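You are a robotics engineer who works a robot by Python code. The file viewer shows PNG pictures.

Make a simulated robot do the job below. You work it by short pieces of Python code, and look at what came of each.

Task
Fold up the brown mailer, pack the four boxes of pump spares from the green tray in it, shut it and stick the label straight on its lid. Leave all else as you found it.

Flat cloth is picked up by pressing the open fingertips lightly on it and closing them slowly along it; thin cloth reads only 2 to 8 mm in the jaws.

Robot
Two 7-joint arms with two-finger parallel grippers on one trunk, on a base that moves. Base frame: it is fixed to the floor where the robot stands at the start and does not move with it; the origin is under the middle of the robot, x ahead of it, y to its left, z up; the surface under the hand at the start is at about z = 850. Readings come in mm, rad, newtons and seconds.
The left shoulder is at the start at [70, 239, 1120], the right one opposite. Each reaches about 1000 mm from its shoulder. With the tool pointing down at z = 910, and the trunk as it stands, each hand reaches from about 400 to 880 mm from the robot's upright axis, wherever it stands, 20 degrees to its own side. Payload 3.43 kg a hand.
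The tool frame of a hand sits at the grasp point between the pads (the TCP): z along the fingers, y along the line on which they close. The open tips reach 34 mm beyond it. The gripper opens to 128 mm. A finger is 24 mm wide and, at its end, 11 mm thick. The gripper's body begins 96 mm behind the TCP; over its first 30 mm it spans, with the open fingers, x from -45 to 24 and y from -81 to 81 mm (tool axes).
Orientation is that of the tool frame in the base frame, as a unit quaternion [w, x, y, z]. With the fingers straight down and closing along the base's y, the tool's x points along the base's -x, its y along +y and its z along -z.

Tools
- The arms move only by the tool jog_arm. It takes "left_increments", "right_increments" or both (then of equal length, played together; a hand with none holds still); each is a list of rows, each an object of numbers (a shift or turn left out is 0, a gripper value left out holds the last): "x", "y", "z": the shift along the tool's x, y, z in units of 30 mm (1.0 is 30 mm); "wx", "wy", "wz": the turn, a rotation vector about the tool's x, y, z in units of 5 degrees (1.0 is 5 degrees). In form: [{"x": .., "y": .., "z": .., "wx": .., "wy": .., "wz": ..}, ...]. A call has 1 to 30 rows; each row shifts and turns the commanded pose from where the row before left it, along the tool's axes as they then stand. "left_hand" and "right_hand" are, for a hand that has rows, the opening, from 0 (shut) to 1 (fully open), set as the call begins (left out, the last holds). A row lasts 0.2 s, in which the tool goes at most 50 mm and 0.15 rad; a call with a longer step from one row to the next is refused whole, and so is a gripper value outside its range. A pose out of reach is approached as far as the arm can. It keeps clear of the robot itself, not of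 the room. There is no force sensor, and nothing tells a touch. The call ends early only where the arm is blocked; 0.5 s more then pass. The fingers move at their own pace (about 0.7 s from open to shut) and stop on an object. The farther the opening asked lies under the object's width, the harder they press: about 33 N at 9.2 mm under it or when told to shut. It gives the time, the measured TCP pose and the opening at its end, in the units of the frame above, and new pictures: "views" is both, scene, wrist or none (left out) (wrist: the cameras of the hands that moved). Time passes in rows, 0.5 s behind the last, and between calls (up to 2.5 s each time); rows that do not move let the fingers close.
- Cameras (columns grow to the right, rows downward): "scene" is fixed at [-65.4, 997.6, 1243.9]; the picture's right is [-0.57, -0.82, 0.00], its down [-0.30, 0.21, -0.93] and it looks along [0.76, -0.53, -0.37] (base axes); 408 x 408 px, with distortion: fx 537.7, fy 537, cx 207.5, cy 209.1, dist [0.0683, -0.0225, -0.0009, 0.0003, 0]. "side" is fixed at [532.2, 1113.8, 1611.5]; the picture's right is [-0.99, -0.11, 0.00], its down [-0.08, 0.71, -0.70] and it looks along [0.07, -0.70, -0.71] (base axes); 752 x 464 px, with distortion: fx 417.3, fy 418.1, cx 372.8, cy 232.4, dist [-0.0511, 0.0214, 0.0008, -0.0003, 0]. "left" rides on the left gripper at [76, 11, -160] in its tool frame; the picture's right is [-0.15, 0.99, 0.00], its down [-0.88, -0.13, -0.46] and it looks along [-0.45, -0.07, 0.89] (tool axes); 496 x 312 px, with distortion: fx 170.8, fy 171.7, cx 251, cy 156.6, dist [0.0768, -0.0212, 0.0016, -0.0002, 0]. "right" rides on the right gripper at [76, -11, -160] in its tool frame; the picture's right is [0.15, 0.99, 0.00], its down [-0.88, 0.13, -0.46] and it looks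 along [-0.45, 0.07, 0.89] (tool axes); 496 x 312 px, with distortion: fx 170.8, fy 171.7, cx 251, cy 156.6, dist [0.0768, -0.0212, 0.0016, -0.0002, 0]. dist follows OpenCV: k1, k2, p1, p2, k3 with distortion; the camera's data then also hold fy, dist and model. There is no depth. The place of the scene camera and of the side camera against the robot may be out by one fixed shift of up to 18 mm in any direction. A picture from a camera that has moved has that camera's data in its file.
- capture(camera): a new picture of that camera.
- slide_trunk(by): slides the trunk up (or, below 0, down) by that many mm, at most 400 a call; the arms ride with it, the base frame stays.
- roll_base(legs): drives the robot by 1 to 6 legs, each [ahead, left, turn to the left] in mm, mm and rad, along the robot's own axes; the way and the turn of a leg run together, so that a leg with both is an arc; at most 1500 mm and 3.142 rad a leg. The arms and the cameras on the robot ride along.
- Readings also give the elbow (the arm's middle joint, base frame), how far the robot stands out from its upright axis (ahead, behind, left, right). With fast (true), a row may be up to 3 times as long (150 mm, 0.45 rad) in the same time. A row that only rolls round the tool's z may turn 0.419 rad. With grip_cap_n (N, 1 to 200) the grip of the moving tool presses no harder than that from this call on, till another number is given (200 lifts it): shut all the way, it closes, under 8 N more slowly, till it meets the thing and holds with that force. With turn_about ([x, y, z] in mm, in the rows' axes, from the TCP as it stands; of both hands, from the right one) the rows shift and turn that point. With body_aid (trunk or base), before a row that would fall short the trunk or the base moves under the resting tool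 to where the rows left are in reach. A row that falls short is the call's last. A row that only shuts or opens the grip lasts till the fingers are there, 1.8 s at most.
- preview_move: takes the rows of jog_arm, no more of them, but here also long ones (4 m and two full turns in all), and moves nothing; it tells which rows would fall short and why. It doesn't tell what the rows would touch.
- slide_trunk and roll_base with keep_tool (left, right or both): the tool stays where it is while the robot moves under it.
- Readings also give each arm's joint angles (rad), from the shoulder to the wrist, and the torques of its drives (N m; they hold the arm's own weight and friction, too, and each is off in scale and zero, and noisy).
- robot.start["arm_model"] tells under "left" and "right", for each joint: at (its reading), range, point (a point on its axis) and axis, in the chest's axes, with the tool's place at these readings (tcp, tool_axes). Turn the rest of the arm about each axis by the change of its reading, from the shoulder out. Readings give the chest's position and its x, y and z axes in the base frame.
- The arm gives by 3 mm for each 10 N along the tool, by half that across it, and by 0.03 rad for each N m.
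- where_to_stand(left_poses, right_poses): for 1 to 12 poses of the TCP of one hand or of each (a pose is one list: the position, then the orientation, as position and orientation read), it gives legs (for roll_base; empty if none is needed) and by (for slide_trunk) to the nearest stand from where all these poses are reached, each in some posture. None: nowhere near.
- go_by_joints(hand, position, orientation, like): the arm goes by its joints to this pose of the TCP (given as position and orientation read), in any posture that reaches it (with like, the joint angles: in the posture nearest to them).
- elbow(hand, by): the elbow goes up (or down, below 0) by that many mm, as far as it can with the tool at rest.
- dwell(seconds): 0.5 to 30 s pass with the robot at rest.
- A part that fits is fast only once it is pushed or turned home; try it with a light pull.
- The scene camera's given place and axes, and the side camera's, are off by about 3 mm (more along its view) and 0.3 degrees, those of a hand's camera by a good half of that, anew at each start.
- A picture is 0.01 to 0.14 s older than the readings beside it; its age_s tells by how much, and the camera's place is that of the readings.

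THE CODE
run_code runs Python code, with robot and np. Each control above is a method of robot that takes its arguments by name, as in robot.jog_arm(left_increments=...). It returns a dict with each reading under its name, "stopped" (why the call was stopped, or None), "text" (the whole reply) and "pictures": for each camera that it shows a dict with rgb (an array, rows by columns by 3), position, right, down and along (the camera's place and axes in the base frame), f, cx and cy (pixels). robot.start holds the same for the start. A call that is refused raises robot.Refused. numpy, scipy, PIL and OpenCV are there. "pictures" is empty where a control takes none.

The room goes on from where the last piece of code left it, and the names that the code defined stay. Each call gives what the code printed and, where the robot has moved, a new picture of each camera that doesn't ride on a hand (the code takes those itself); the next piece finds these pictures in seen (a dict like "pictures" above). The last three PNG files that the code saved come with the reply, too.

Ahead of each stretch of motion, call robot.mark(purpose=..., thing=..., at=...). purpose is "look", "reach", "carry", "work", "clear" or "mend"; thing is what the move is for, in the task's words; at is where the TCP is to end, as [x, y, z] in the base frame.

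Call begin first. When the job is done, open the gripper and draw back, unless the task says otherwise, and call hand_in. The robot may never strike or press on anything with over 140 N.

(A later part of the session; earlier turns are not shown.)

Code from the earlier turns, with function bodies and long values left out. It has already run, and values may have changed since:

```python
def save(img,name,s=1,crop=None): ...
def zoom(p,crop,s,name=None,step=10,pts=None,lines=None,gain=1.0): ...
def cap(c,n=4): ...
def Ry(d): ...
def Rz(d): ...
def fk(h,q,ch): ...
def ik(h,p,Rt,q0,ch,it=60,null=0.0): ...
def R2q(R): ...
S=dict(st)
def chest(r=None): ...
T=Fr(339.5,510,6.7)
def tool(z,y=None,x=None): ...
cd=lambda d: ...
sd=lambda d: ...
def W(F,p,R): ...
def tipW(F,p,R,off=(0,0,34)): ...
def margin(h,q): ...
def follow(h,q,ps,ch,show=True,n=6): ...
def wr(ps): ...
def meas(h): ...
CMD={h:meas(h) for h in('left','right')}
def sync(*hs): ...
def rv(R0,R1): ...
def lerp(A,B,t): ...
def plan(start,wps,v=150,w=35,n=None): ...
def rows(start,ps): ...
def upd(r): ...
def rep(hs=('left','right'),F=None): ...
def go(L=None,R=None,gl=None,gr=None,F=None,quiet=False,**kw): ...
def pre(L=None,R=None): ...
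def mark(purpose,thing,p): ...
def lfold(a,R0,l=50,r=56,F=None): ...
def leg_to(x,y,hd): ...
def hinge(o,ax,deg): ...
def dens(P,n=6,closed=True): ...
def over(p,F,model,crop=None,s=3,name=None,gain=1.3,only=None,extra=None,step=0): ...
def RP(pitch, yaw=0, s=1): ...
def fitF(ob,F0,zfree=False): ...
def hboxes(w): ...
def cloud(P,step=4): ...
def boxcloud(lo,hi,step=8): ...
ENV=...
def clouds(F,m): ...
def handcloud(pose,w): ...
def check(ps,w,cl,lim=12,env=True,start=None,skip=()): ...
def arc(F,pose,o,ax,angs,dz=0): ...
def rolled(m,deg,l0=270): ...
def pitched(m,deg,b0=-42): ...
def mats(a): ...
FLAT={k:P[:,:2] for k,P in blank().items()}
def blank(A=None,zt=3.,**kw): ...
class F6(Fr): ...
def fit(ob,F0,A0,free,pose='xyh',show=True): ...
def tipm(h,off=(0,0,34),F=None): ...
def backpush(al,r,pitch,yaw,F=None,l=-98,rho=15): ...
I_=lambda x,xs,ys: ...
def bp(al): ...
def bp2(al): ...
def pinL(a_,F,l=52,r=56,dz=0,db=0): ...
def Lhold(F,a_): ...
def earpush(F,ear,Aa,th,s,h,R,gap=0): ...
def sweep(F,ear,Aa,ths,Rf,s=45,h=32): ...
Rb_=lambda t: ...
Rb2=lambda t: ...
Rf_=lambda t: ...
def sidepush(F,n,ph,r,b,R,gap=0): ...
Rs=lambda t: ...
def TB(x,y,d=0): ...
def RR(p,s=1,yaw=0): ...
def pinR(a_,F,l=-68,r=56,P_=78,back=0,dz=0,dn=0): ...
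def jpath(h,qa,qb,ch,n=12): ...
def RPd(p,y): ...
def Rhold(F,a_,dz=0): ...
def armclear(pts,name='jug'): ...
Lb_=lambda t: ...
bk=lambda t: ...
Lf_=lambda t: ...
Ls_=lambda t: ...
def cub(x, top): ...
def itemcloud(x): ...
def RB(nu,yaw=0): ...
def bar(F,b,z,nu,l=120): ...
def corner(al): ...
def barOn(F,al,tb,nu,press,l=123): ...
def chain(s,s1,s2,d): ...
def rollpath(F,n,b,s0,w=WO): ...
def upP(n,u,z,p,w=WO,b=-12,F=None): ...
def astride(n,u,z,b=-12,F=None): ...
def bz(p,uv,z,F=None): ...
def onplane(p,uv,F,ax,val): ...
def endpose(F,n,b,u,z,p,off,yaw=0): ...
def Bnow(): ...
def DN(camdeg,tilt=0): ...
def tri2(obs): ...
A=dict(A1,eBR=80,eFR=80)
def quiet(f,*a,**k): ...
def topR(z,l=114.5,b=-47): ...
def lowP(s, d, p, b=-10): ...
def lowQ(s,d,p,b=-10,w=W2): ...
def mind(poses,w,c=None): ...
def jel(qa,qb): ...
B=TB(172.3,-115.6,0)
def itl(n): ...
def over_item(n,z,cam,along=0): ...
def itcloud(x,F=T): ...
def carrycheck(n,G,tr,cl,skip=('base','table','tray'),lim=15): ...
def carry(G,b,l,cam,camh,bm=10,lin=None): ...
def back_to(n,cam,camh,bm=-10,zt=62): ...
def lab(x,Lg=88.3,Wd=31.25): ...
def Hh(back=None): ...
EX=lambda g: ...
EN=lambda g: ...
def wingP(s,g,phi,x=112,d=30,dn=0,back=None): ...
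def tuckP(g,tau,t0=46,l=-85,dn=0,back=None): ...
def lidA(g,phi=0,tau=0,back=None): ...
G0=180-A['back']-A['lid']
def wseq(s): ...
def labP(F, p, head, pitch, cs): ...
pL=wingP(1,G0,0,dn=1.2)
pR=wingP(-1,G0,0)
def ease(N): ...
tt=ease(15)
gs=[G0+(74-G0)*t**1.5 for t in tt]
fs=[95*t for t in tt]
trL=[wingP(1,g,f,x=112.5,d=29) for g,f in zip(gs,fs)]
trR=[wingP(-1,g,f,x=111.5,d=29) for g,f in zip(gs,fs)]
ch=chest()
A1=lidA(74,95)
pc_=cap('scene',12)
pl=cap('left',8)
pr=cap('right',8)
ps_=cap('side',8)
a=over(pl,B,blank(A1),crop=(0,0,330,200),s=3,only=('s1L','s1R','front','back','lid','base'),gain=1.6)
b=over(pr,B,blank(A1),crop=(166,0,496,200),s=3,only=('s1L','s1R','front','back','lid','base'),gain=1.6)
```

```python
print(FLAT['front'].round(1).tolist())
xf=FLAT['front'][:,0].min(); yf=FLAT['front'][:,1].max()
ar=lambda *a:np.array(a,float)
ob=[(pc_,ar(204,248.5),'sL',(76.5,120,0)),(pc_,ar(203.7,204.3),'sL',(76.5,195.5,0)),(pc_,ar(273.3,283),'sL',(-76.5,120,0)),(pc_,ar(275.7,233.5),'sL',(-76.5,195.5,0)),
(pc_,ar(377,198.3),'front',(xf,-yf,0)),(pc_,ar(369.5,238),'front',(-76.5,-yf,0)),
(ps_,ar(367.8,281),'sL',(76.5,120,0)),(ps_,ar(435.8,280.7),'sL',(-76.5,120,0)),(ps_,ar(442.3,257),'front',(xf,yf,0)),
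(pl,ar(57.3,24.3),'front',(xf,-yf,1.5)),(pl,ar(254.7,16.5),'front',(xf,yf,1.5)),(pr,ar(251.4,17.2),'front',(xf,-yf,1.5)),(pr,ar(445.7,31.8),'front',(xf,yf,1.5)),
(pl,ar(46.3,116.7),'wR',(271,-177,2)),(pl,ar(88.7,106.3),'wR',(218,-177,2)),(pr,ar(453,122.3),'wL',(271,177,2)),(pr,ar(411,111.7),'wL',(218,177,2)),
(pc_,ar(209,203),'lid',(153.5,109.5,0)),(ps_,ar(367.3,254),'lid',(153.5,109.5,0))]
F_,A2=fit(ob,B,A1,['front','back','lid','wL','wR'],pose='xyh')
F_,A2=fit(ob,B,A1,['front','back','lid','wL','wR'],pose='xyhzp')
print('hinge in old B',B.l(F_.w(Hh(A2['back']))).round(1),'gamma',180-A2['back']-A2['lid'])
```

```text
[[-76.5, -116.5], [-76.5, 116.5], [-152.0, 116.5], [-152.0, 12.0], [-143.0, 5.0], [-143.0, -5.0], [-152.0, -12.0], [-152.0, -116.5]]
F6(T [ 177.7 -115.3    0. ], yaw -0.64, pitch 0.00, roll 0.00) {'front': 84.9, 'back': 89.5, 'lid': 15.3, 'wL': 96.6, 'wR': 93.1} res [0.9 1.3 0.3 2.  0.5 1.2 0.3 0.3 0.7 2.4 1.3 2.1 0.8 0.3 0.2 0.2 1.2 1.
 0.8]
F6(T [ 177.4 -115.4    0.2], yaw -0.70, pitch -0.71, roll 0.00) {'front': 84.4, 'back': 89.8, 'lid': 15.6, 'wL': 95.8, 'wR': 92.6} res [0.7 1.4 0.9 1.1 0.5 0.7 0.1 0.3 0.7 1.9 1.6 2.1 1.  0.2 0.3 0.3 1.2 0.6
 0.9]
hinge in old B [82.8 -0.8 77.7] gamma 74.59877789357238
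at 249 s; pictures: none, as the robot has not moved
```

```python
B=TB(177.6,-115.3,-0.66); A['back']=89.6
H0=Hh(); tt=ease(7)
def lidarc(pose,dg,sh,H=None):
    H=H0 if H is None else H; p,R=B.l(pose[0]),B.R.T@pose[1]; Q=Ry(-dg); return W(B,H+Q@(p-H)+sh,Q@R)
trL=[lidarc(CMD['left'],30.6*t,np.array([5.5,0,-1.2])*t) for t in tt]; trR=[lidarc(CMD['right'],30.6*t,np.array([5.5,0,-1.2])*t) for t in tt]
print(B.l(trL[-1][0]).round(1),B.l(wingP(1,44,95,x=112.5,d=29,back=85.5)[0]).round(1),B.l(trR[-1][0]).round(1),B.l(wingP(-1,44,95,x=111.5,d=29,back=85.5)[0]).round(1))
ch=chest()
for h,tr in(('left',trL),('right',trR)):
    o_=follow(h,np.array(S[h+'_joint angles']),tr,ch,show=False,n=2); print(h,max(x[1] for x in o_),min(x[2] for x in o_),o_[-1][0].round(2)); assert max(x[1] for x in o_)<2
assert np.linalg.norm(trL[-1][0]-wingP(1,44,95,x=112.5,d=29,back=85.5)[0])<6 and pre(L=trL,R=trR)
mark('work','lid of the brown mailer',trR[-1])
go(L=trL,R=trR,F=B)
A['back']=85.5; A1=lidA(44,95)
pc_=cap('scene',12); pl=cap('left',8); pr=cap('right',8); ps_=cap('side',8)
over(pc_,B,blank(A1),crop=(190,70,408,300),s=5,name='a.png',only=('s1L','s1R','front','lid','tuck','wL','wR','sL'))
over(ps_,B,blank(A1),crop=(345,130,495,290),s=6,name='b.png',only=('s1L','front','lid','tuck','wL','sL'))
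a=over(pl,B,blank(A1),crop=(0,0,330,200),s=3,only=('s1L','s1R','front','back','lid','wR'),gain=1.6); b=over(pr,B,blank(A1),crop=(166,0,496,200),s=3,only=('s1L','s1R','front','back','lid','wL'),gain=1.6); save(np.vstack([a,b]),'c.png')
```

```text
[-43.3 106.8 156.8] [-42.9 107.  159.2] [ -40.5 -107.1  157.4] [ -42.2 -107.   158.6]
left 2.644814600310352e-06 0.23327268371073862 [ 1.23  0.59 -1.82  2.28  0.27 -1.61  1.89]
right 4.197397304812386e-06 0.26532541263823584 [ 1.2   0.52 -1.76  2.25  0.28 -1.67  1.85]
preview: every row is in reach
t 250.6 rows 7
left tcp [-42.3 107.1 158.5] dev [1.  0.4 1.7] [ 0.  -0.1  0. ] grip 2.1 q [ 1.28  0.58 -1.86  2.29  0.29 -1.61  1.92] elbow [  1. 320. 389.]
right tcp [ -39.  -107.9  157.9] dev [ 1.5 -0.8  0.5] [-0.3 -0.  -0. ] grip 1.8 q [ 1.02  0.54 -1.55  2.26  0.22 -1.72  1.67] elbow [ -30. -556.  311.]
at 251 s; pictures: scene, side, a.png, b.png, c.png
```

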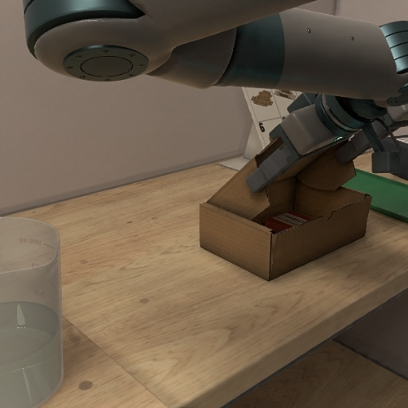

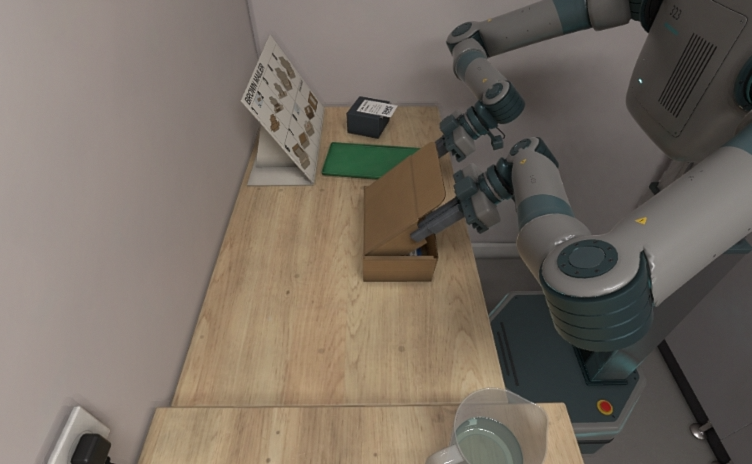

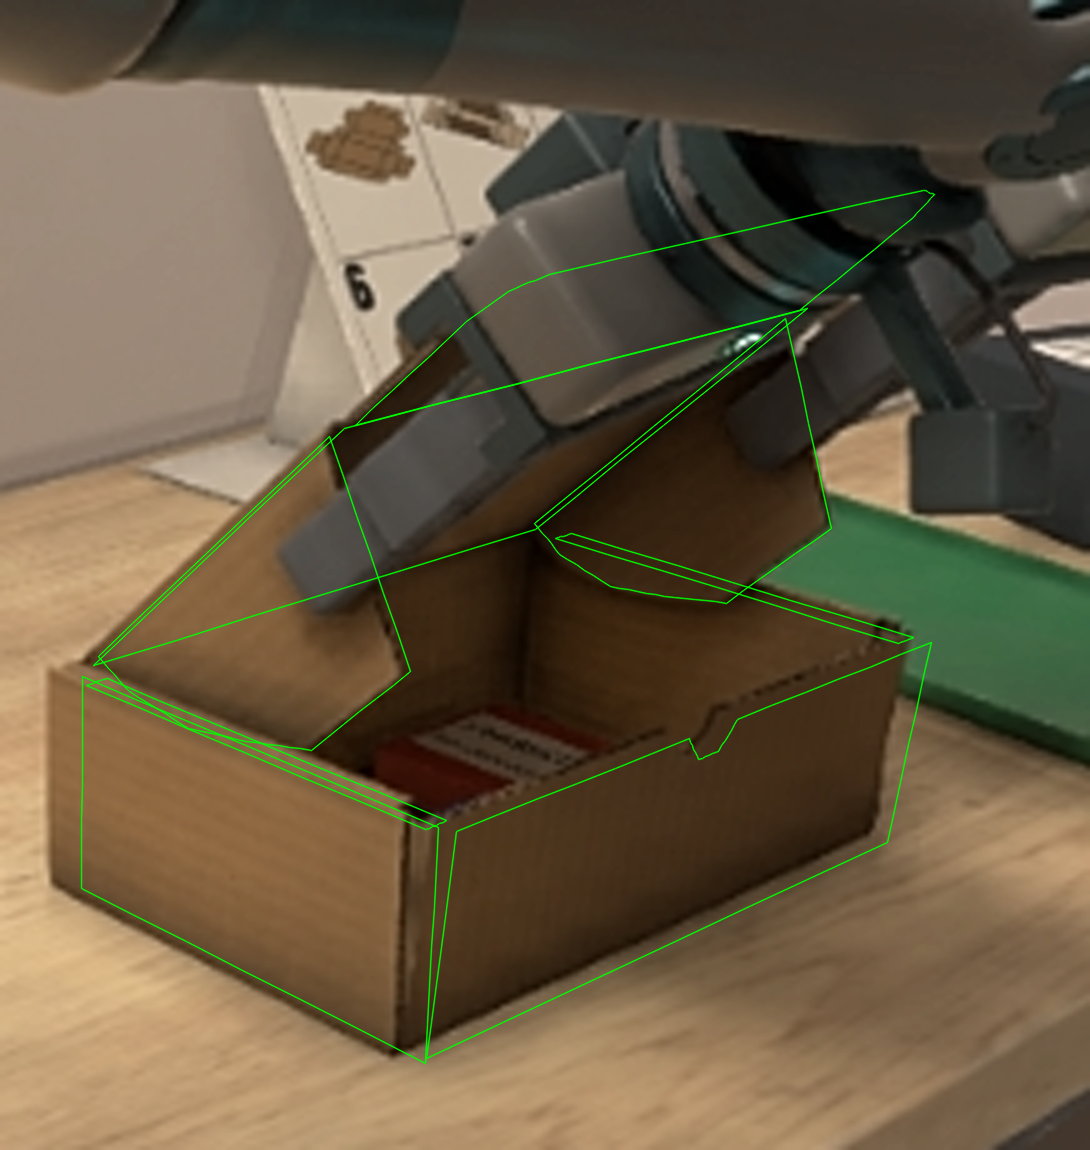

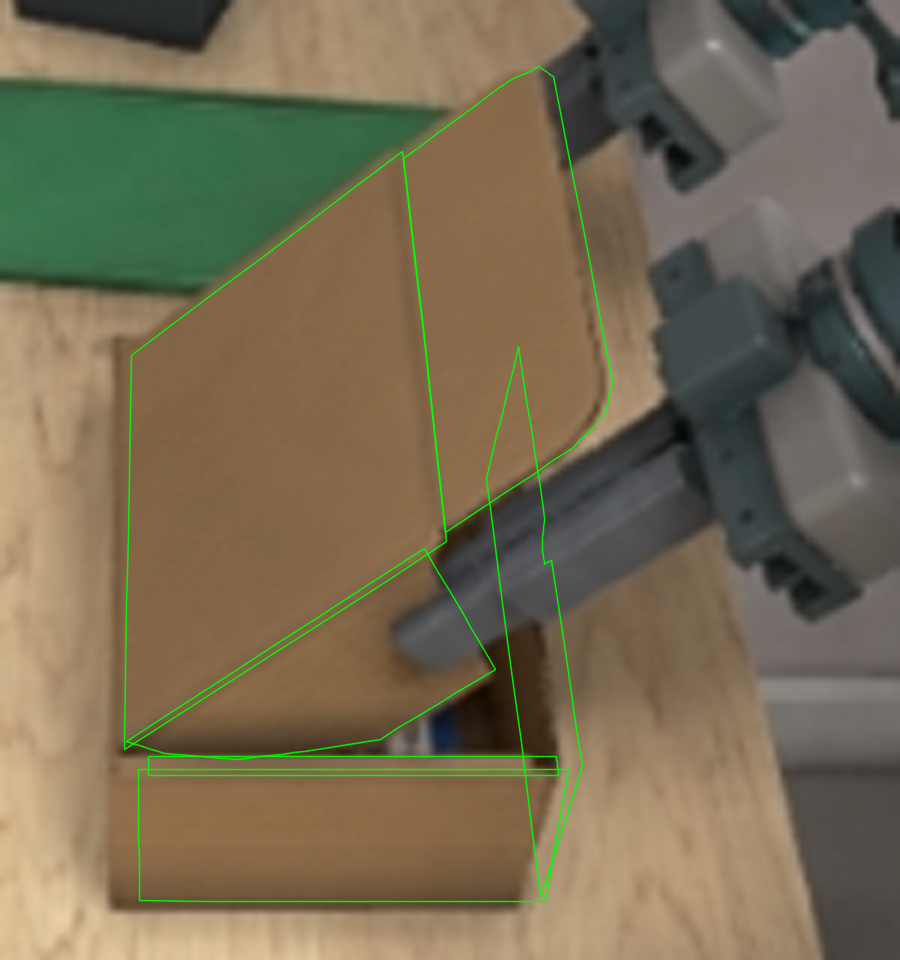

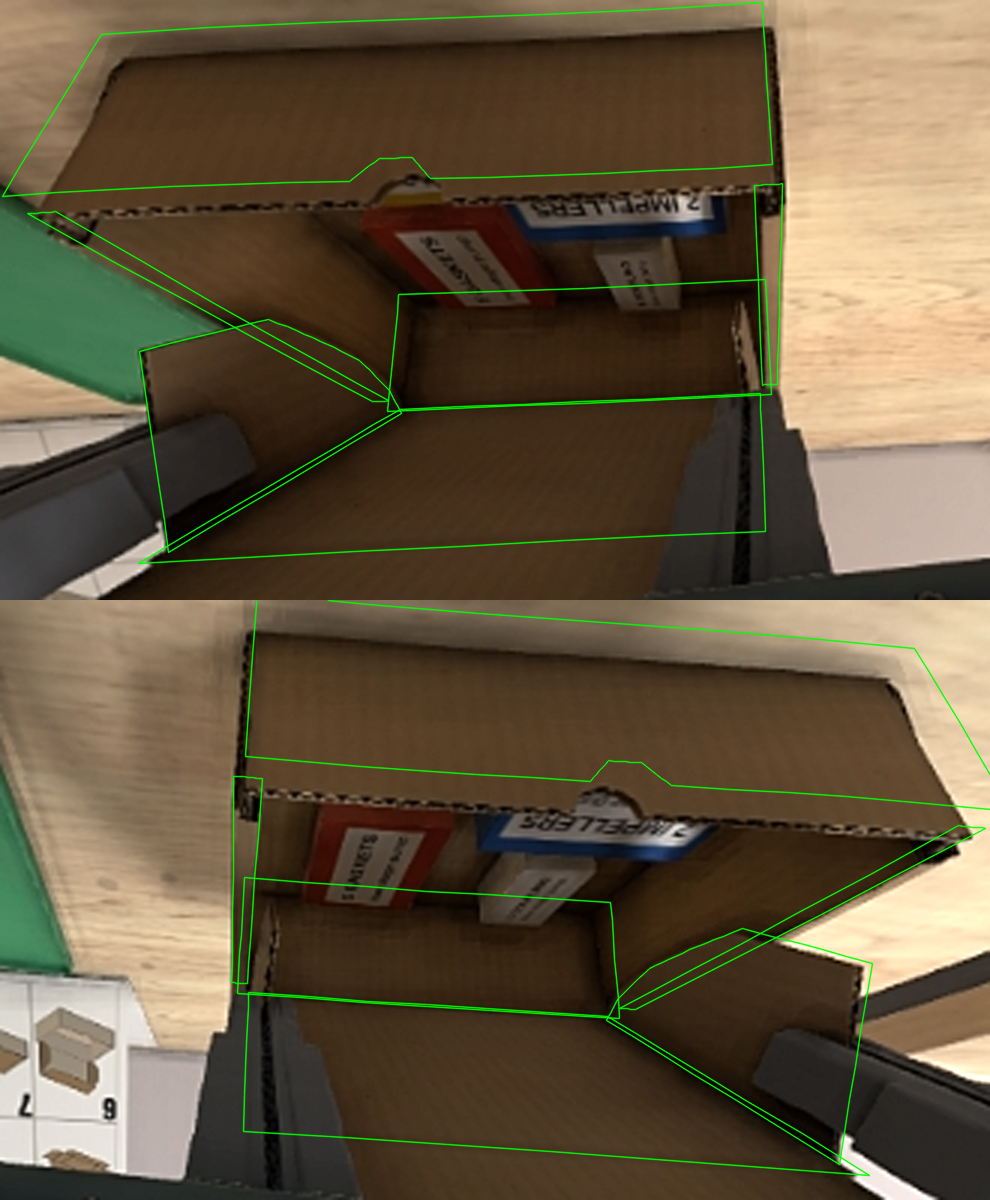

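```python
zoom(pc_,(192,150,382,290),6,'a.png',step=10,gain=1.6)
zoom(ps_,(352,135,462,290),7,'b.png',step=10,gain=1.4)
a=zoom(pl,(0,0,280,160),4,None,step=10,gain=1.7); b=zoom(pr,(216,0,496,160),4,None,step=10,gain=1.7); save(np.vstack([a,b]),'c.png')
```

```text
at 251 s; pictures: a.png, b.png, c.png
```

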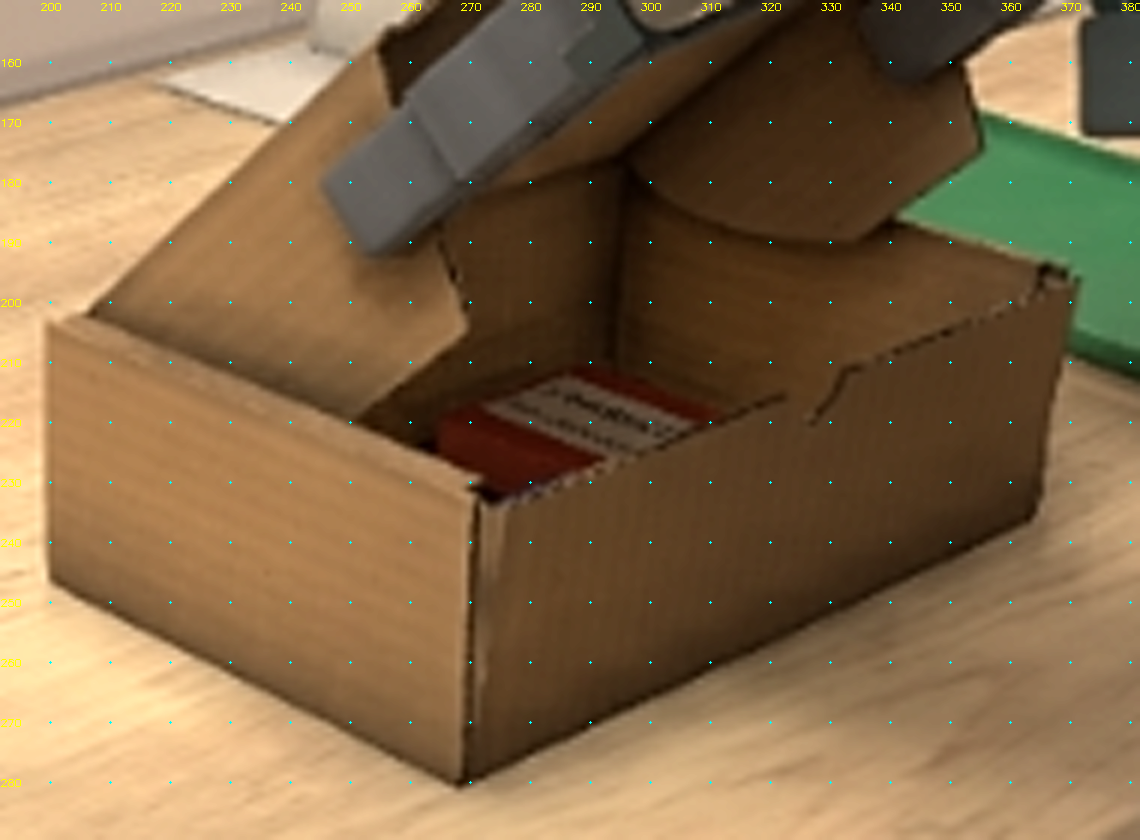

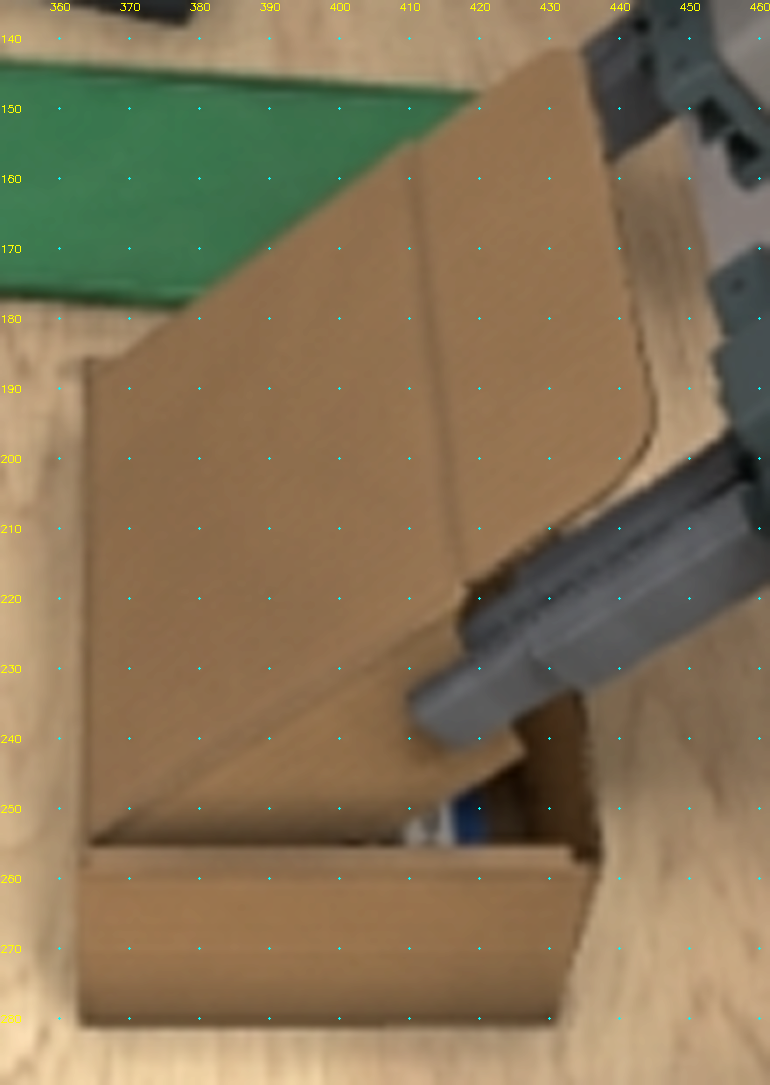

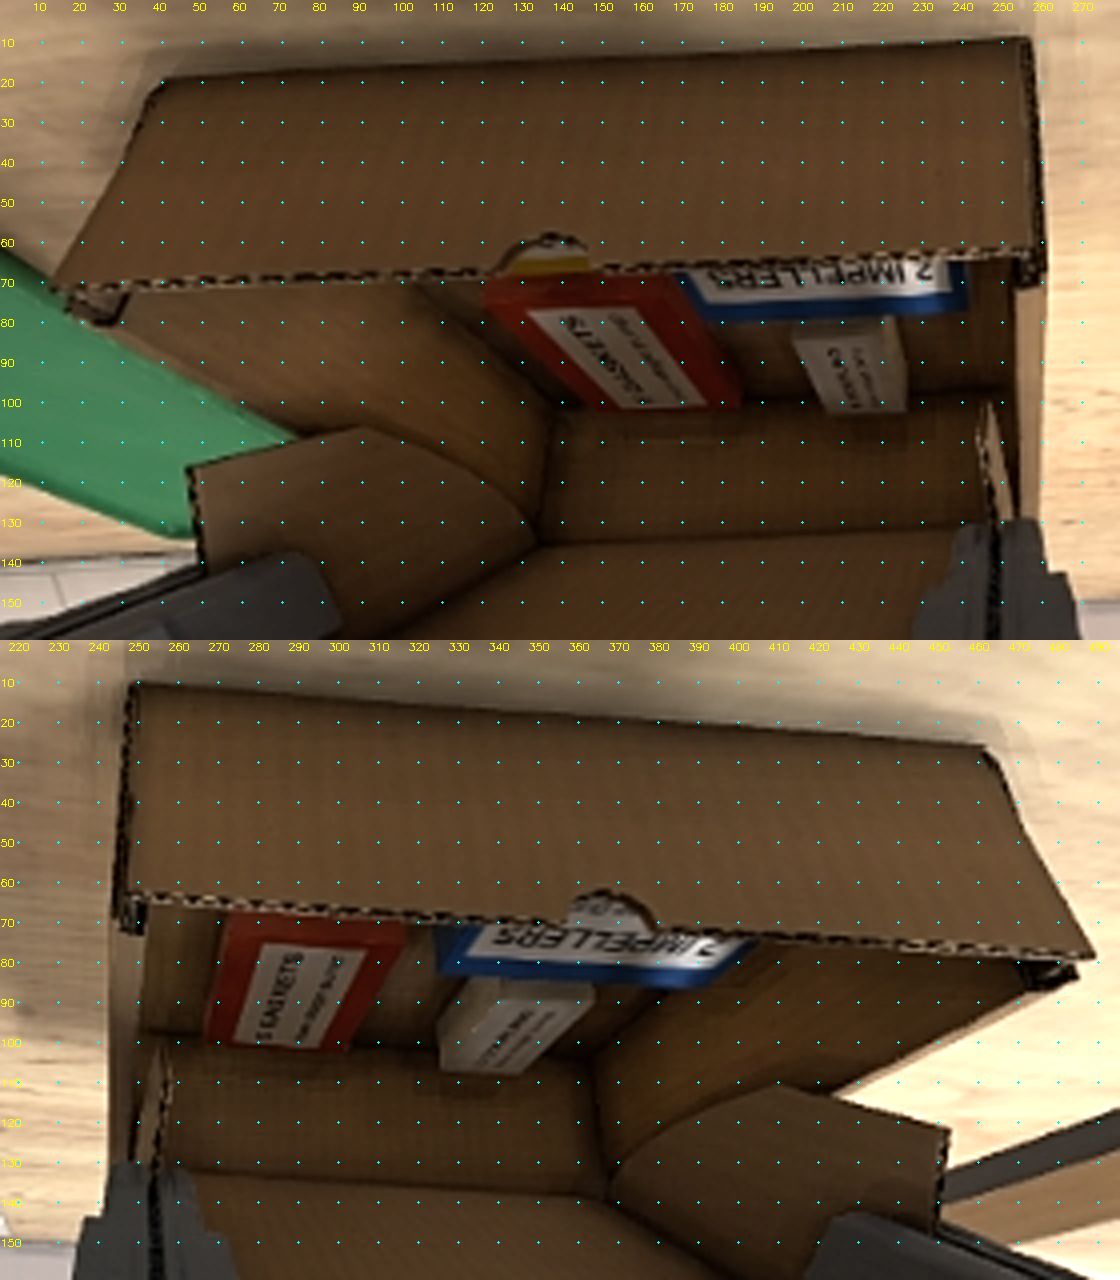

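```python
ob=[(pc_,ar(199.7,246.3),'sL',(76.5,120,0)),(pc_,ar(199.2,202.5),'sL',(76.5,195.5,0)),(pc_,ar(268,280.5),'sL',(-76.5,120,0)),(pc_,ar(269.8,231.8),'sL',(-76.5,195.5,0)),
(pc_,ar(371.3,196.3),'front',(xf,-yf,0)),(pc_,ar(364,235.5),'front',(-76.5,-yf,0)),(pc_,ar(269.7,204.2),'wL',(271,177,0)),(pc_,ar(355.5,173.7),'wR',(271,-177,2)),(pc_,ar(254.3,156),'lid',(302,109.5,0)),
(ps_,ar(363,281),'sL',(76.5,120,0)),(ps_,ar(431,280.8),'sL',(-76.5,120,0)),(ps_,ar(437.5,257),'front',(xf,yf,0)),(ps_,ar(417.8,218),'lid',(302,109.5,0)),(ps_,ar(410.3,154),'lid',(302,-109.5,0)),(ps_,ar(426.5,241.8),'wL',(271,177,0)),
(pl,ar(11.5,71),'front',(xf,-yf,0)),(pl,ar(258.5,61.3),'front',(xf,yf,0)),(pl,ar(255,8.5),'front',(-76.5,yf,0)),(pl,ar(41,18.5),'front',(-76.5,-yf,0)),
(pr,ar(246,62.3),'front',(xf,-yf,0)),(pr,ar(489.5,78),'front',(xf,yf,0)),(pr,ar(249.5,10),'front',(-76.5,-yf,0)),(pr,ar(462,25.8),'front',(-76.5,yf,0)),
(pl,ar(46,116.3),'wR',(271,-177,2)),(pl,ar(89.5,106),'wR',(218,-177,2)),(pr,ar(453,121.7),'wL',(271,177,2)),(pr,ar(411.5,111),'wL',(218,177,2)),
(pl,ar(134,136),'lid',(155,-108,3)),(pr,ar(367.5,138.5),'lid',(155,108,3))]
A1=lidA(44,95,back=90)
F_,A2=fit(ob,B,A1,['front','back','lid','wL','wR'],pose='xyh')
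print('gamma',180-A2['back']-A2['lid'])
F3,A3=fit(ob,B,A1,['front','back','lid','wL','wR'],pose='xyhzp')
print('gamma',180-A3['back']-A3['lid'])
for h in('left','right'): print(h,F_.l(meas(h)[0]).round(1),F_.l(meas(h)[0]+34*meas(h)[1][:,2]).round(1))
```

```text
F6(T [ 188.8 -115.6    0. ], yaw -0.68, pitch 0.00, roll 0.00) {'front': 85.7, 'back': 92.4, 'lid': 43.8, 'wL': 96.2, 'wR': 94.5} res [0.9 1.3 0.8 1.2 0.5 1.5 0.4 1.2 3.6 0.4 0.4 0.3 1.2 0.1 0.2 1.2 2.1 1.6
 0.7 2.5 1.5 3.9 2.7 0.9 0.7 0.8 1.2 0.7 1. ]
gamma 43.78038330570774
F6(T [ 188.6 -115.5    0.2], yaw -0.71, pitch -0.66, roll 0.00) {'front': 85.0, 'back': 93.0, 'lid': 43.6, 'wL': 96.3, 'wR': 94.4} res [0.6 1.3 1.3 0.4 0.3 1.1 0.4 1.2 3.4 0.2 0.5 0.2 1.4 0.3 0.3 1.7 2.5 1.8
 0.5 1.9 1.3 3.4 2.1 0.9 0.7 0.7 1.4 0.3 0.8]
gamma 43.41163924150956
left [-53.5 107.2 158.5] [-28.8 107.4 135.2]
right [ -50.2 -107.8  157.9] [ -25.5 -107.8  134.5]
at 251 s; pictures: none, as the robot has not moved
```

```python
B=TB(188.7,-115.6,-0.7); A['back']=92.5; A['front']=85.3; G1=43.7
A1=lidA(G1,93); cl=clouds(B,blank(A1)); cl['L']=handcloud(meas('left'),2)
for n in('red','blue','white','yellow'): ENV.pop(n,None)
def mk_allc(cl,c0,r=500):
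    a_=np.vstack([v_ for k,v_ in list(ENV.items())+list(cl.items()) if k not in('wall','table2','jug')]); return a_[np.linalg.norm(a_-c0,axis=1)<r]
allc=mk_allc(cl,B.w([-80,-250,150]))
ch=chest(); qR=np.array(S['right_joint angles'])
P0=CMD['right']; ex=B.R@EX(G1)
Pa=(P0[0]+ex*36,P0[1])
for dl,du,yw,pt in ((-70,10,0,44),(-110,10,25,30),(-90,0,35,20),(-130,0,0,44),(-110,0,45,15)):
    tp=B.l(Pa[0]+34*Pa[1][:,2])+[0,dl,du]
    Pr=tipW(B,tp,Rz(yw)@tool([cd(pt),0,-sd(pt)],x=[0,0,-1]))
    o_=follow('right',qR,[Pa,Pr],ch,show=False); qa=o_[-1][0]
    print((dl,du,yw,pt),round(o_[-1][1],1),qa.round(2),T.l(o_[-1][3][3]).round(0))
    for lo_ in(-140,-175):
        Pb=tuckP(G1,0,l=lo_)
        for seed in([0.46,0.7,-0.67,1.66,-0.78,1.01,0.83],[0.71,0.8,-1.11,1.66,-0.4,0.86,0.54]):
            qb,e,pts=ik('right',*Pb,np.array(seed),ch); jp=jpath('right',qa,qb,ch,12); tips=np.array([B.l(p+R[:,2]*34) for p,R in jp])
            print('    ',lo_,qb.round(2),T.l(pts[3]).round(0),'clear',round(mind(jp,20),0),'len',np.linalg.norm(np.diff(tips,axis=0),axis=1).sum().round(0),tips[6].round(0))
```

```text
(-70, 10, 0, 44) 0.0 [ 1.21  0.72 -1.71  2.43  0.31 -1.67  1.71] [ -35. -626.  381.]
     -140 [ 0.43  0.77 -0.61  1.62 -0.72  1.1   0.78] [-196. -653.  229.] clear -3.0 len 464.0 [ 54. -22. 309.]
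     -140 [ 0.68  0.92 -1.06  1.62 -0.36  0.95  0.5 ] [-165. -691.  299.] clear -3.0 len 341.0 [ 43. -46. 229.]
     -175 [ 0.42  0.81 -0.58  1.58 -0.68  1.16  0.75] [-204. -666.  238.] clear -3.0 len 474.0 [ 61. -36. 306.]
     -175 [ 0.67  0.96 -1.04  1.58 -0.34  1.03  0.48] [-176. -703.  308.] clear -1.0 len 352.0 [ 49. -59. 226.]
(-110, 10, 25, 30) 0.0 [ 1.05  1.12 -1.72  2.4  -0.13 -0.92  1.45] [-171. -740.  397.]
     -140 [ 0.43  0.77 -0.61  1.62 -0.72  1.1   0.78] [-196. -653.  229.] clear 15.0 len 273.0 [-11. -82. 258.]
     -140 [ 0.68  0.92 -1.06  1.62 -0.36  0.95  0.5 ] [-165. -691.  299.] clear 4.0 len 184.0 [ -17. -114.  201.]
     -175 [ 0.42  0.81 -0.58  1.58 -0.68  1.16  0.75] [-204. -666.  238.] clear 29.0 len 274.0 [ -5. -97. 256.]
     -175 [ 0.67  0.96 -1.04  1.58 -0.34  1.03  0.48] [-176. -703.  308.] clear 14.0 len 183.0 [ -14. -128.  198.]
(-90, 0, 35, 20) 0.0 [ 0.93  1.15 -1.7   2.28 -0.56 -0.63  1.66] [-193. -745.  381.]
     -140 [ 0.43  0.77 -0.61  1.62 -0.72  1.1   0.78] [-196. -653.  229.] clear -5.0 len 183.0 [-34. -94. 202.]
     -140 [ 0.68  0.92 -1.06  1.62 -0.36  0.95  0.5 ] [-165. -691.  299.] clear 10.0 len 143.0 [ -42. -125.  157.]
     -175 [ 0.42  0.81 -0.58  1.58 -0.68  1.16  0.75] [-204. -666.  238.] clear -1.0 len 185.0 [ -29. -109.  199.]
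     -175 [ 0.67  0.96 -1.04  1.58 -0.34  1.03  0.48] [-176. -703.  308.] clear 28.0 len 139.0 [ -41. -141.  153.]
(-130, 0, 0, 44) 0.0 [ 1.14  0.9  -1.67  2.44  0.27 -1.53  1.62] [ -92. -684.  385.]
     -140 [ 0.43  0.77 -0.61  1.62 -0.72  1.1   0.78] [-196. -653.  229.] clear 26.0 len 438.0 [ 50. -64. 297.]
     -140 [ 0.68  0.92 -1.06  1.62 -0.36  0.95  0.5 ] [-165. -691.  299.] clear 14.0 len 326.0 [ 40. -91. 222.]
     -175 [ 0.42  0.81 -0.58  1.58 -0.68  1.16  0.75] [-204. -666.  238.] clear 37.0 len 441.0 [ 57. -79. 295.]
     -175 [ 0.67  0.96 -1.04  1.58 -0.34  1.03  0.48] [-176. -703.  308.] clear 29.0 len 328.0 [  45. -105.  220.]
(-110, 0, 45, 15) 0.0 [ 0.66  1.22 -1.37  2.13 -1.08 -0.25  2.09] [-240. -758.  370.]
     -140 [ 0.43  0.77 -0.61  1.62 -0.72  1.1   0.78] [-196. -653.  229.] clear 24.0 len 147.0 [ -40. -146.  153.]
     -140 [ 0.68  0.92 -1.06  1.62 -0.36  0.95  0.5 ] [-165. -691.  299.] clear 34.0 len 164.0 [ -53. -167.  126.]
     -175 [ 0.42  0.81 -0.58  1.58 -0.68  1.16  0.75] [-204. -666.  238.] clear 46.0 len 137.0 [ -38. -163.  149.]
     -175 [ 0.67  0.96 -1.04  1.58 -0.34  1.03  0.48] [-176. -703.  308.] clear 67.0 len 156.0 [ -54. -184.  121.]
at 251 s; pictures: none, as the robot has not moved
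```

```python
import itertools,time
def elby(h,qa,qb,ch): return min(T.l(fk(h,qa+(qb-qa)*t,ch)[2][3])[1] for t in np.linspace(0,1,7))
tg=[]
for lo_ in(-135,-165):
    Pb=tuckP(G1,0,l=lo_)
    for seed in([0.3,0.45,-0.25,1.66,-1.1,1.3,1.05],[0.38,0.62,-0.5,1.66,-0.9,1.15,0.9],[0.46,0.72,-0.67,1.66,-0.78,1.01,0.83],[0.62,0.82,-0.95,1.66,-0.5,0.9,0.6]):
        qb,e,pts=ik('right',*Pb,np.array(seed),ch); tg.append((lo_,qb,Pb)); print(lo_,qb.round(2),T.l(pts[3]).round(0))
res=[]; t0_=time.time()
for db,dl,du,yw,pt in itertools.product((0,35,70),(-65,-100),(-20,20),(0,20,40),(44,25,8)):
    tp=B.l(Pa[0]+34*Pa[1][:,2])+[db,dl,du]
    Pr=tipW(B,tp,Rz(yw)@tool([cd(pt),0,-sd(pt)],x=[0,0,-1]))
    o_=follow('right',qR,[Pa,Pr],ch,show=False,n=4); qa=o_[-1][0]
    if o_[-1][1]>1 or T.l(o_[-1][3][3])[1]<-700: continue
    for lo_,qb,Pb in tg:
        if elby('right',qa,qb,ch)<-700: continue
        jp=jpath('right',qa,qb,ch,8); tips=np.array([B.l(p+R[:,2]*34) for p,R in jp])
        res.append((np.linalg.norm(np.diff(tips,axis=0),axis=1).sum()+np.linalg.norm(Pr[0]-Pa[0])+(-lo_-135),(db,dl,du,yw,pt),lo_,qa,qb,Pr))
res.sort(key=lambda t:t[0]); print(len(res),time.time()-t0_)
k=0
for c_,a_,lo_,qa,qb,Pr in res:
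    m1=mind([lerp(Pa,Pr,t) for t in(.5,1)],14)
    if m1<8: continue
    m_=mind(jpath('right',qa,qb,ch,10),20)
    if m_>22: print(round(c_),a_,lo_,qa.round(2),qb.round(2),round(m1),round(m_),round(elby('right',qa,qb,ch))); k+=1
    if k>9 or time.time()-t0_>100: break
```

```text
-135 [ 0.3   0.52 -0.21  1.63 -1.06  1.35  1.01] [-213. -573.  158.]
-135 [ 0.37  0.68 -0.45  1.63 -0.86  1.18  0.88] [-205. -625.  199.]
-135 [ 0.44  0.77 -0.62  1.63 -0.72  1.09  0.78] [-195. -651.  228.]
-135 [ 0.6   0.88 -0.93  1.63 -0.47  0.97  0.59] [-173. -682.  278.]
-165 [ 0.3   0.55 -0.18  1.6  -1.02  1.4   0.99] [-217. -587.  166.]
-165 [ 0.36  0.71 -0.42  1.6  -0.82  1.23  0.85] [-211. -637.  207.]
-165 [ 0.42  0.8  -0.59  1.6  -0.68  1.14  0.75] [-202. -663.  236.]
-165 [ 0.59  0.92 -0.91  1.6  -0.44  1.04  0.57] [-182. -692.  286.]
464 7.429927587509155
399 (35, -65, 20, 20, 44) -135 [ 1.19  0.89 -1.59  2.34  0.41 -1.21  1.29] [ 0.6   0.88 -0.93  1.63 -0.47  0.97  0.59] 11 24 -682
421 (70, -65, 20, 20, 25) -165 [ 1.06  0.92 -1.67  2.27 -0.16 -1.05  1.52] [ 0.42  0.8  -0.59  1.6  -0.68  1.14  0.75] 12 31 -689
425 (70, -65, 20, 20, 44) -135 [ 1.2   0.87 -1.57  2.24  0.47 -1.15  1.23] [ 0.6   0.88 -0.93  1.63 -0.47  0.97  0.59] 12 26 -682
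434 (35, -65, 20, 20, 44) -165 [ 1.19  0.89 -1.59  2.34  0.41 -1.21  1.29] [ 0.59  0.92 -0.91  1.6  -0.44  1.04  0.57] 11 31 -692
439 (35, -65, 20, 0, 44) -135 [ 1.19  0.71 -1.61  2.34  0.37 -1.63  1.63] [ 0.6   0.88 -0.93  1.63 -0.47  0.97  0.59] 11 23 -682
448 (70, -65, -20, 40, 44) -165 [ 1.25  0.96 -1.7   2.09  0.63 -0.68  0.83] [ 0.59  0.92 -0.91  1.6  -0.44  1.04  0.57] 10 36 -699
450 (70, -65, -20, 20, 44) -165 [ 1.14  0.86 -1.6   2.19  0.37 -1.1   1.26] [ 0.59  0.92 -0.91  1.6  -0.44  1.04  0.57] 11 26 -692
454 (70, -100, 20, 20, 44) -135 [ 1.21  0.96 -1.57  2.24  0.49 -1.07  1.19] [ 0.6   0.88 -0.93  1.63 -0.47  0.97  0.59] 30 27 -700
458 (70, -65, 20, 0, 44) -135 [ 1.2   0.71 -1.57  2.25  0.39 -1.55  1.56] [ 0.6   0.88 -0.93  1.63 -0.47  0.97  0.59] 11 24 -682
458 (70, -65, 20, 20, 44) -165 [ 1.2   0.87 -1.57  2.24  0.47 -1.15  1.23] [ 0.59  0.92 -0.91  1.6  -0.44  1.04  0.57] 12 42 -692
at 251 s; pictures: none, as the robot has not moved
```

```python
tp=B.l(Pa[0]+34*Pa[1][:,2])+[48,-82,20]
Pr=tipW(B,tp,Rz(19)@tool([cd(38),0,-sd(38)],x=[0,0,-1]))
wp=[(Pa,dict(v=100,r=6)),((Pa[0]+B.R@[0,-45,4],Pa[1]),dict(v=130,r=14,w=35)),(Pr,dict(v=130,w=38))]
trR=[CMD['right']]+plan(CMD['right'],wp); print(len(trR))
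out=check(trR[2:],14,cl,lim=15)
o_=follow('right',qR,[w_[0] for w_ in wp],ch)
assert o_[-1][1]<1 and T.l(o_[-1][3][3])[1]>-700 and min([v_[0] for k,v_ in out.items() if k[1]!='wR']+[99])>5
mark('reach','tuck flap of the brown mailer',tuckP(G1,0))
go(R=trR,gr=14/128,F=B); rep(('left',),B)
pc_=cap('scene',12); pl=cap('left',8); pr=cap('right',8); ps_=cap('side',8)
over(pc_,B,blank(A1),crop=(190,70,408,300),s=4,name='a.png',only=('s1L','s1R','front','lid','tuck','wL','wR','sL'))
a=over(pl,B,blank(A1),crop=(0,0,330,200),s=3,only=('s1L','s1R','front','back','lid','wR'),gain=1.6); b=over(pr,B,blank(A1),crop=(166,20,496,220),s=3,only=('s1R','front','lid','wR','tuck'),gain=1.6); save(np.vstack([a,b]),'c.png')
qa=np.array(S['right_joint angles']); ch=chest()
for lo_ in(-140,-160):
  for seed in([0.42,0.76,-0.58,1.62,-0.72,1.1,0.78],[0.5,0.83,-0.75,1.62,-0.6,1.05,0.68],[0.6,0.88,-0.93,1.63,-0.47,0.97,0.59]):
    qb,e,pts=ik('right',*tuckP(G1,0,l=lo_),np.array(seed),ch); jp=jpath('right',qa,qb,ch,14); tips=np.array([B.l(p+R[:,2]*34) for p,R in jp])
    print(lo_,qb.round(2),'clear',round(mind(jp,14),0),'len',np.linalg.norm(np.diff(tips,axis=0),axis=1).sum().round(0),round(elby('right',qa,qb,ch)))
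```

```text
9
close: {'tip+/lid': (13.1, 1), 'tip+/tuck': (13.2, 1), 'fin+/tuck': (13.0, 1), 'tip+/wR': (7.0, 0.5)}
  right 0.0 0.17 [ 1.12  0.52 -1.64  2.35  0.28 -1.8   1.78] elbow [  -7. -554.  338.]
  right 0.0 0.11 [ 1.18  0.65 -1.71  2.4   0.29 -1.72  1.81] elbow [ -22. -601.  367.]
  right 0.0 0.11 [ 1.22  0.94 -1.7   2.33  0.23 -1.12  1.4 ] elbow [ -95. -695.  408.]
t 253.3 rows 9
right tcp [ -29.8 -196.9  200. ] dev [0.3 0.7 0.2] [-0.2  0.1  0.2] grip 13.9 q [ 1.12  0.95 -1.58  2.34  0.25 -1.14  1.32] elbow [-109. -695.  390.]
left tcp [-53.4 107.  157.9] dev [1.1 0.  1.1] [ 0.1 -0.1 -0.1] grip 2.1 q [ 1.27  0.58 -1.86  2.28  0.29 -1.61  1.92] elbow [  3. 322. 391.]
-140 [ 0.43  0.76 -0.6   1.62 -0.73  1.1   0.79] clear 24.0 len 372.0 -698
-140 [ 0.51  0.83 -0.76  1.62 -0.61  1.04  0.69] clear 22.0 len 325.0 -698
-140 [ 0.6   0.88 -0.93  1.62 -0.47  0.98  0.59] clear 21.0 len 283.0 -698
-160 [ 0.42  0.78 -0.58  1.6  -0.71  1.14  0.77] clear 38.0 len 373.0 -698
-160 [ 0.5   0.85 -0.74  1.6  -0.58  1.08  0.68] clear 38.0 len 325.0 -698
-160 [ 0.59  0.91 -0.92  1.6  -0.45  1.03  0.57] clear 38.0 len 284.0 -698
at 253 s; pictures: scene, side, a.png, c.png
```

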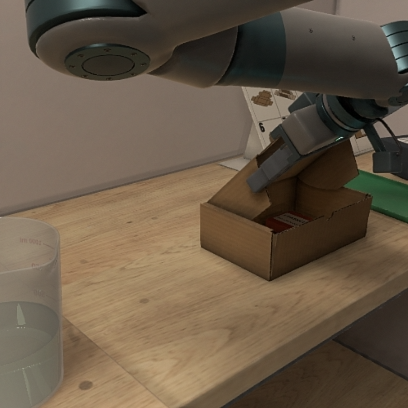

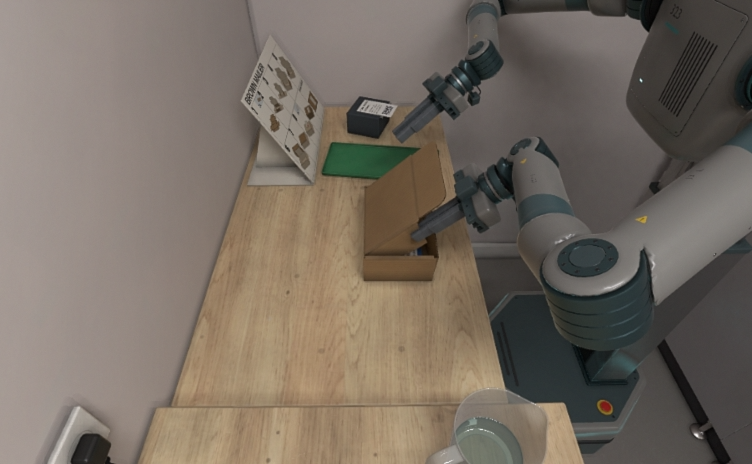

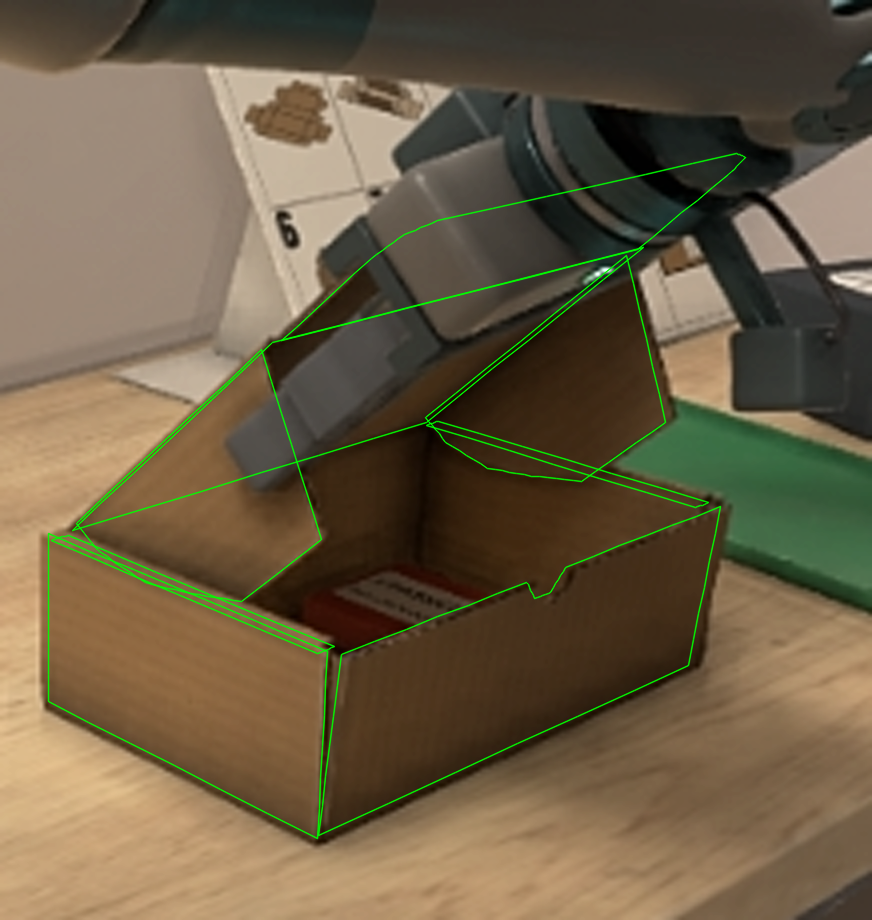

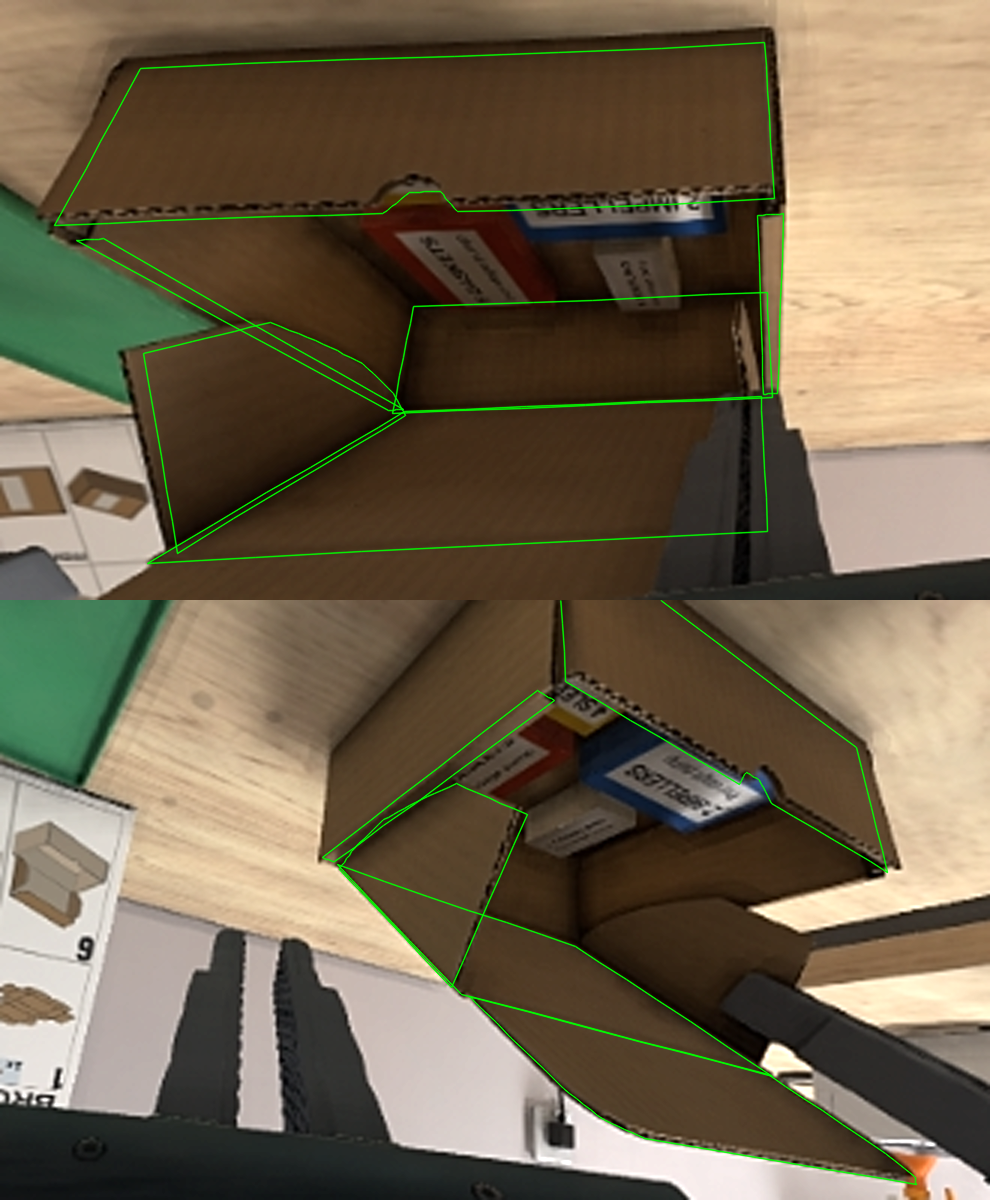

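```python
Pb=tuckP(G1,0,l=-155)
qb,e,pts=ik('right',*Pb,np.array([0.55,0.87,-0.83,1.6,-0.52,1.05,0.63]),ch); jp=jpath('right',qa,qb,ch,14); md=mind(jp,14); print(qb.round(2),e,md)
assert md>25 and e<1
r=robot.go_by_joints(hand='right',position=[float(x) for x in Pb[0]],orientation=[float(x) for x in R2q(Pb[1])],like=[float(x) for x in qb]); upd(r); CMD['right']=Pb; print(r['stopped'],S['t']); rep(F=B)
pc_=cap('scene',12); pl=cap('left',8); pr=cap('right',12); ps_=cap('side',12)
over(pr,B,blank(A1),crop=(100,0,420,220),s=4,name='a.png',gain=1.5,step=10)
over(ps_,B,blank(A1),crop=(345,100,495,290),s=6,name='b.png',only=('s1L','front','lid','tuck','wL','sL'))
```

```text
[ 0.54  0.88 -0.83  1.6  -0.52  1.04  0.63] 5.291163791401418e-13 33.61609839128704
None 257.2
left tcp [-53.5 106.8 158. ] dev [ 1.  -0.1  1.2] [ 0.   0.1 -0. ] grip 2.1 q [ 1.28  0.58 -1.86  2.28  0.29 -1.61  1.92] elbow [  3. 322. 391.]
right tcp [ -67.2 -189.2  213.1] dev [ 0.2 -0.2  0.3] [ 0.2  0.2 -0.3] grip 13.9 q [ 0.54  0.89 -0.83  1.62 -0.52  1.03  0.63] elbow [-189. -683.  272.]
at 257 s; pictures: scene, side, a.png, b.png
```

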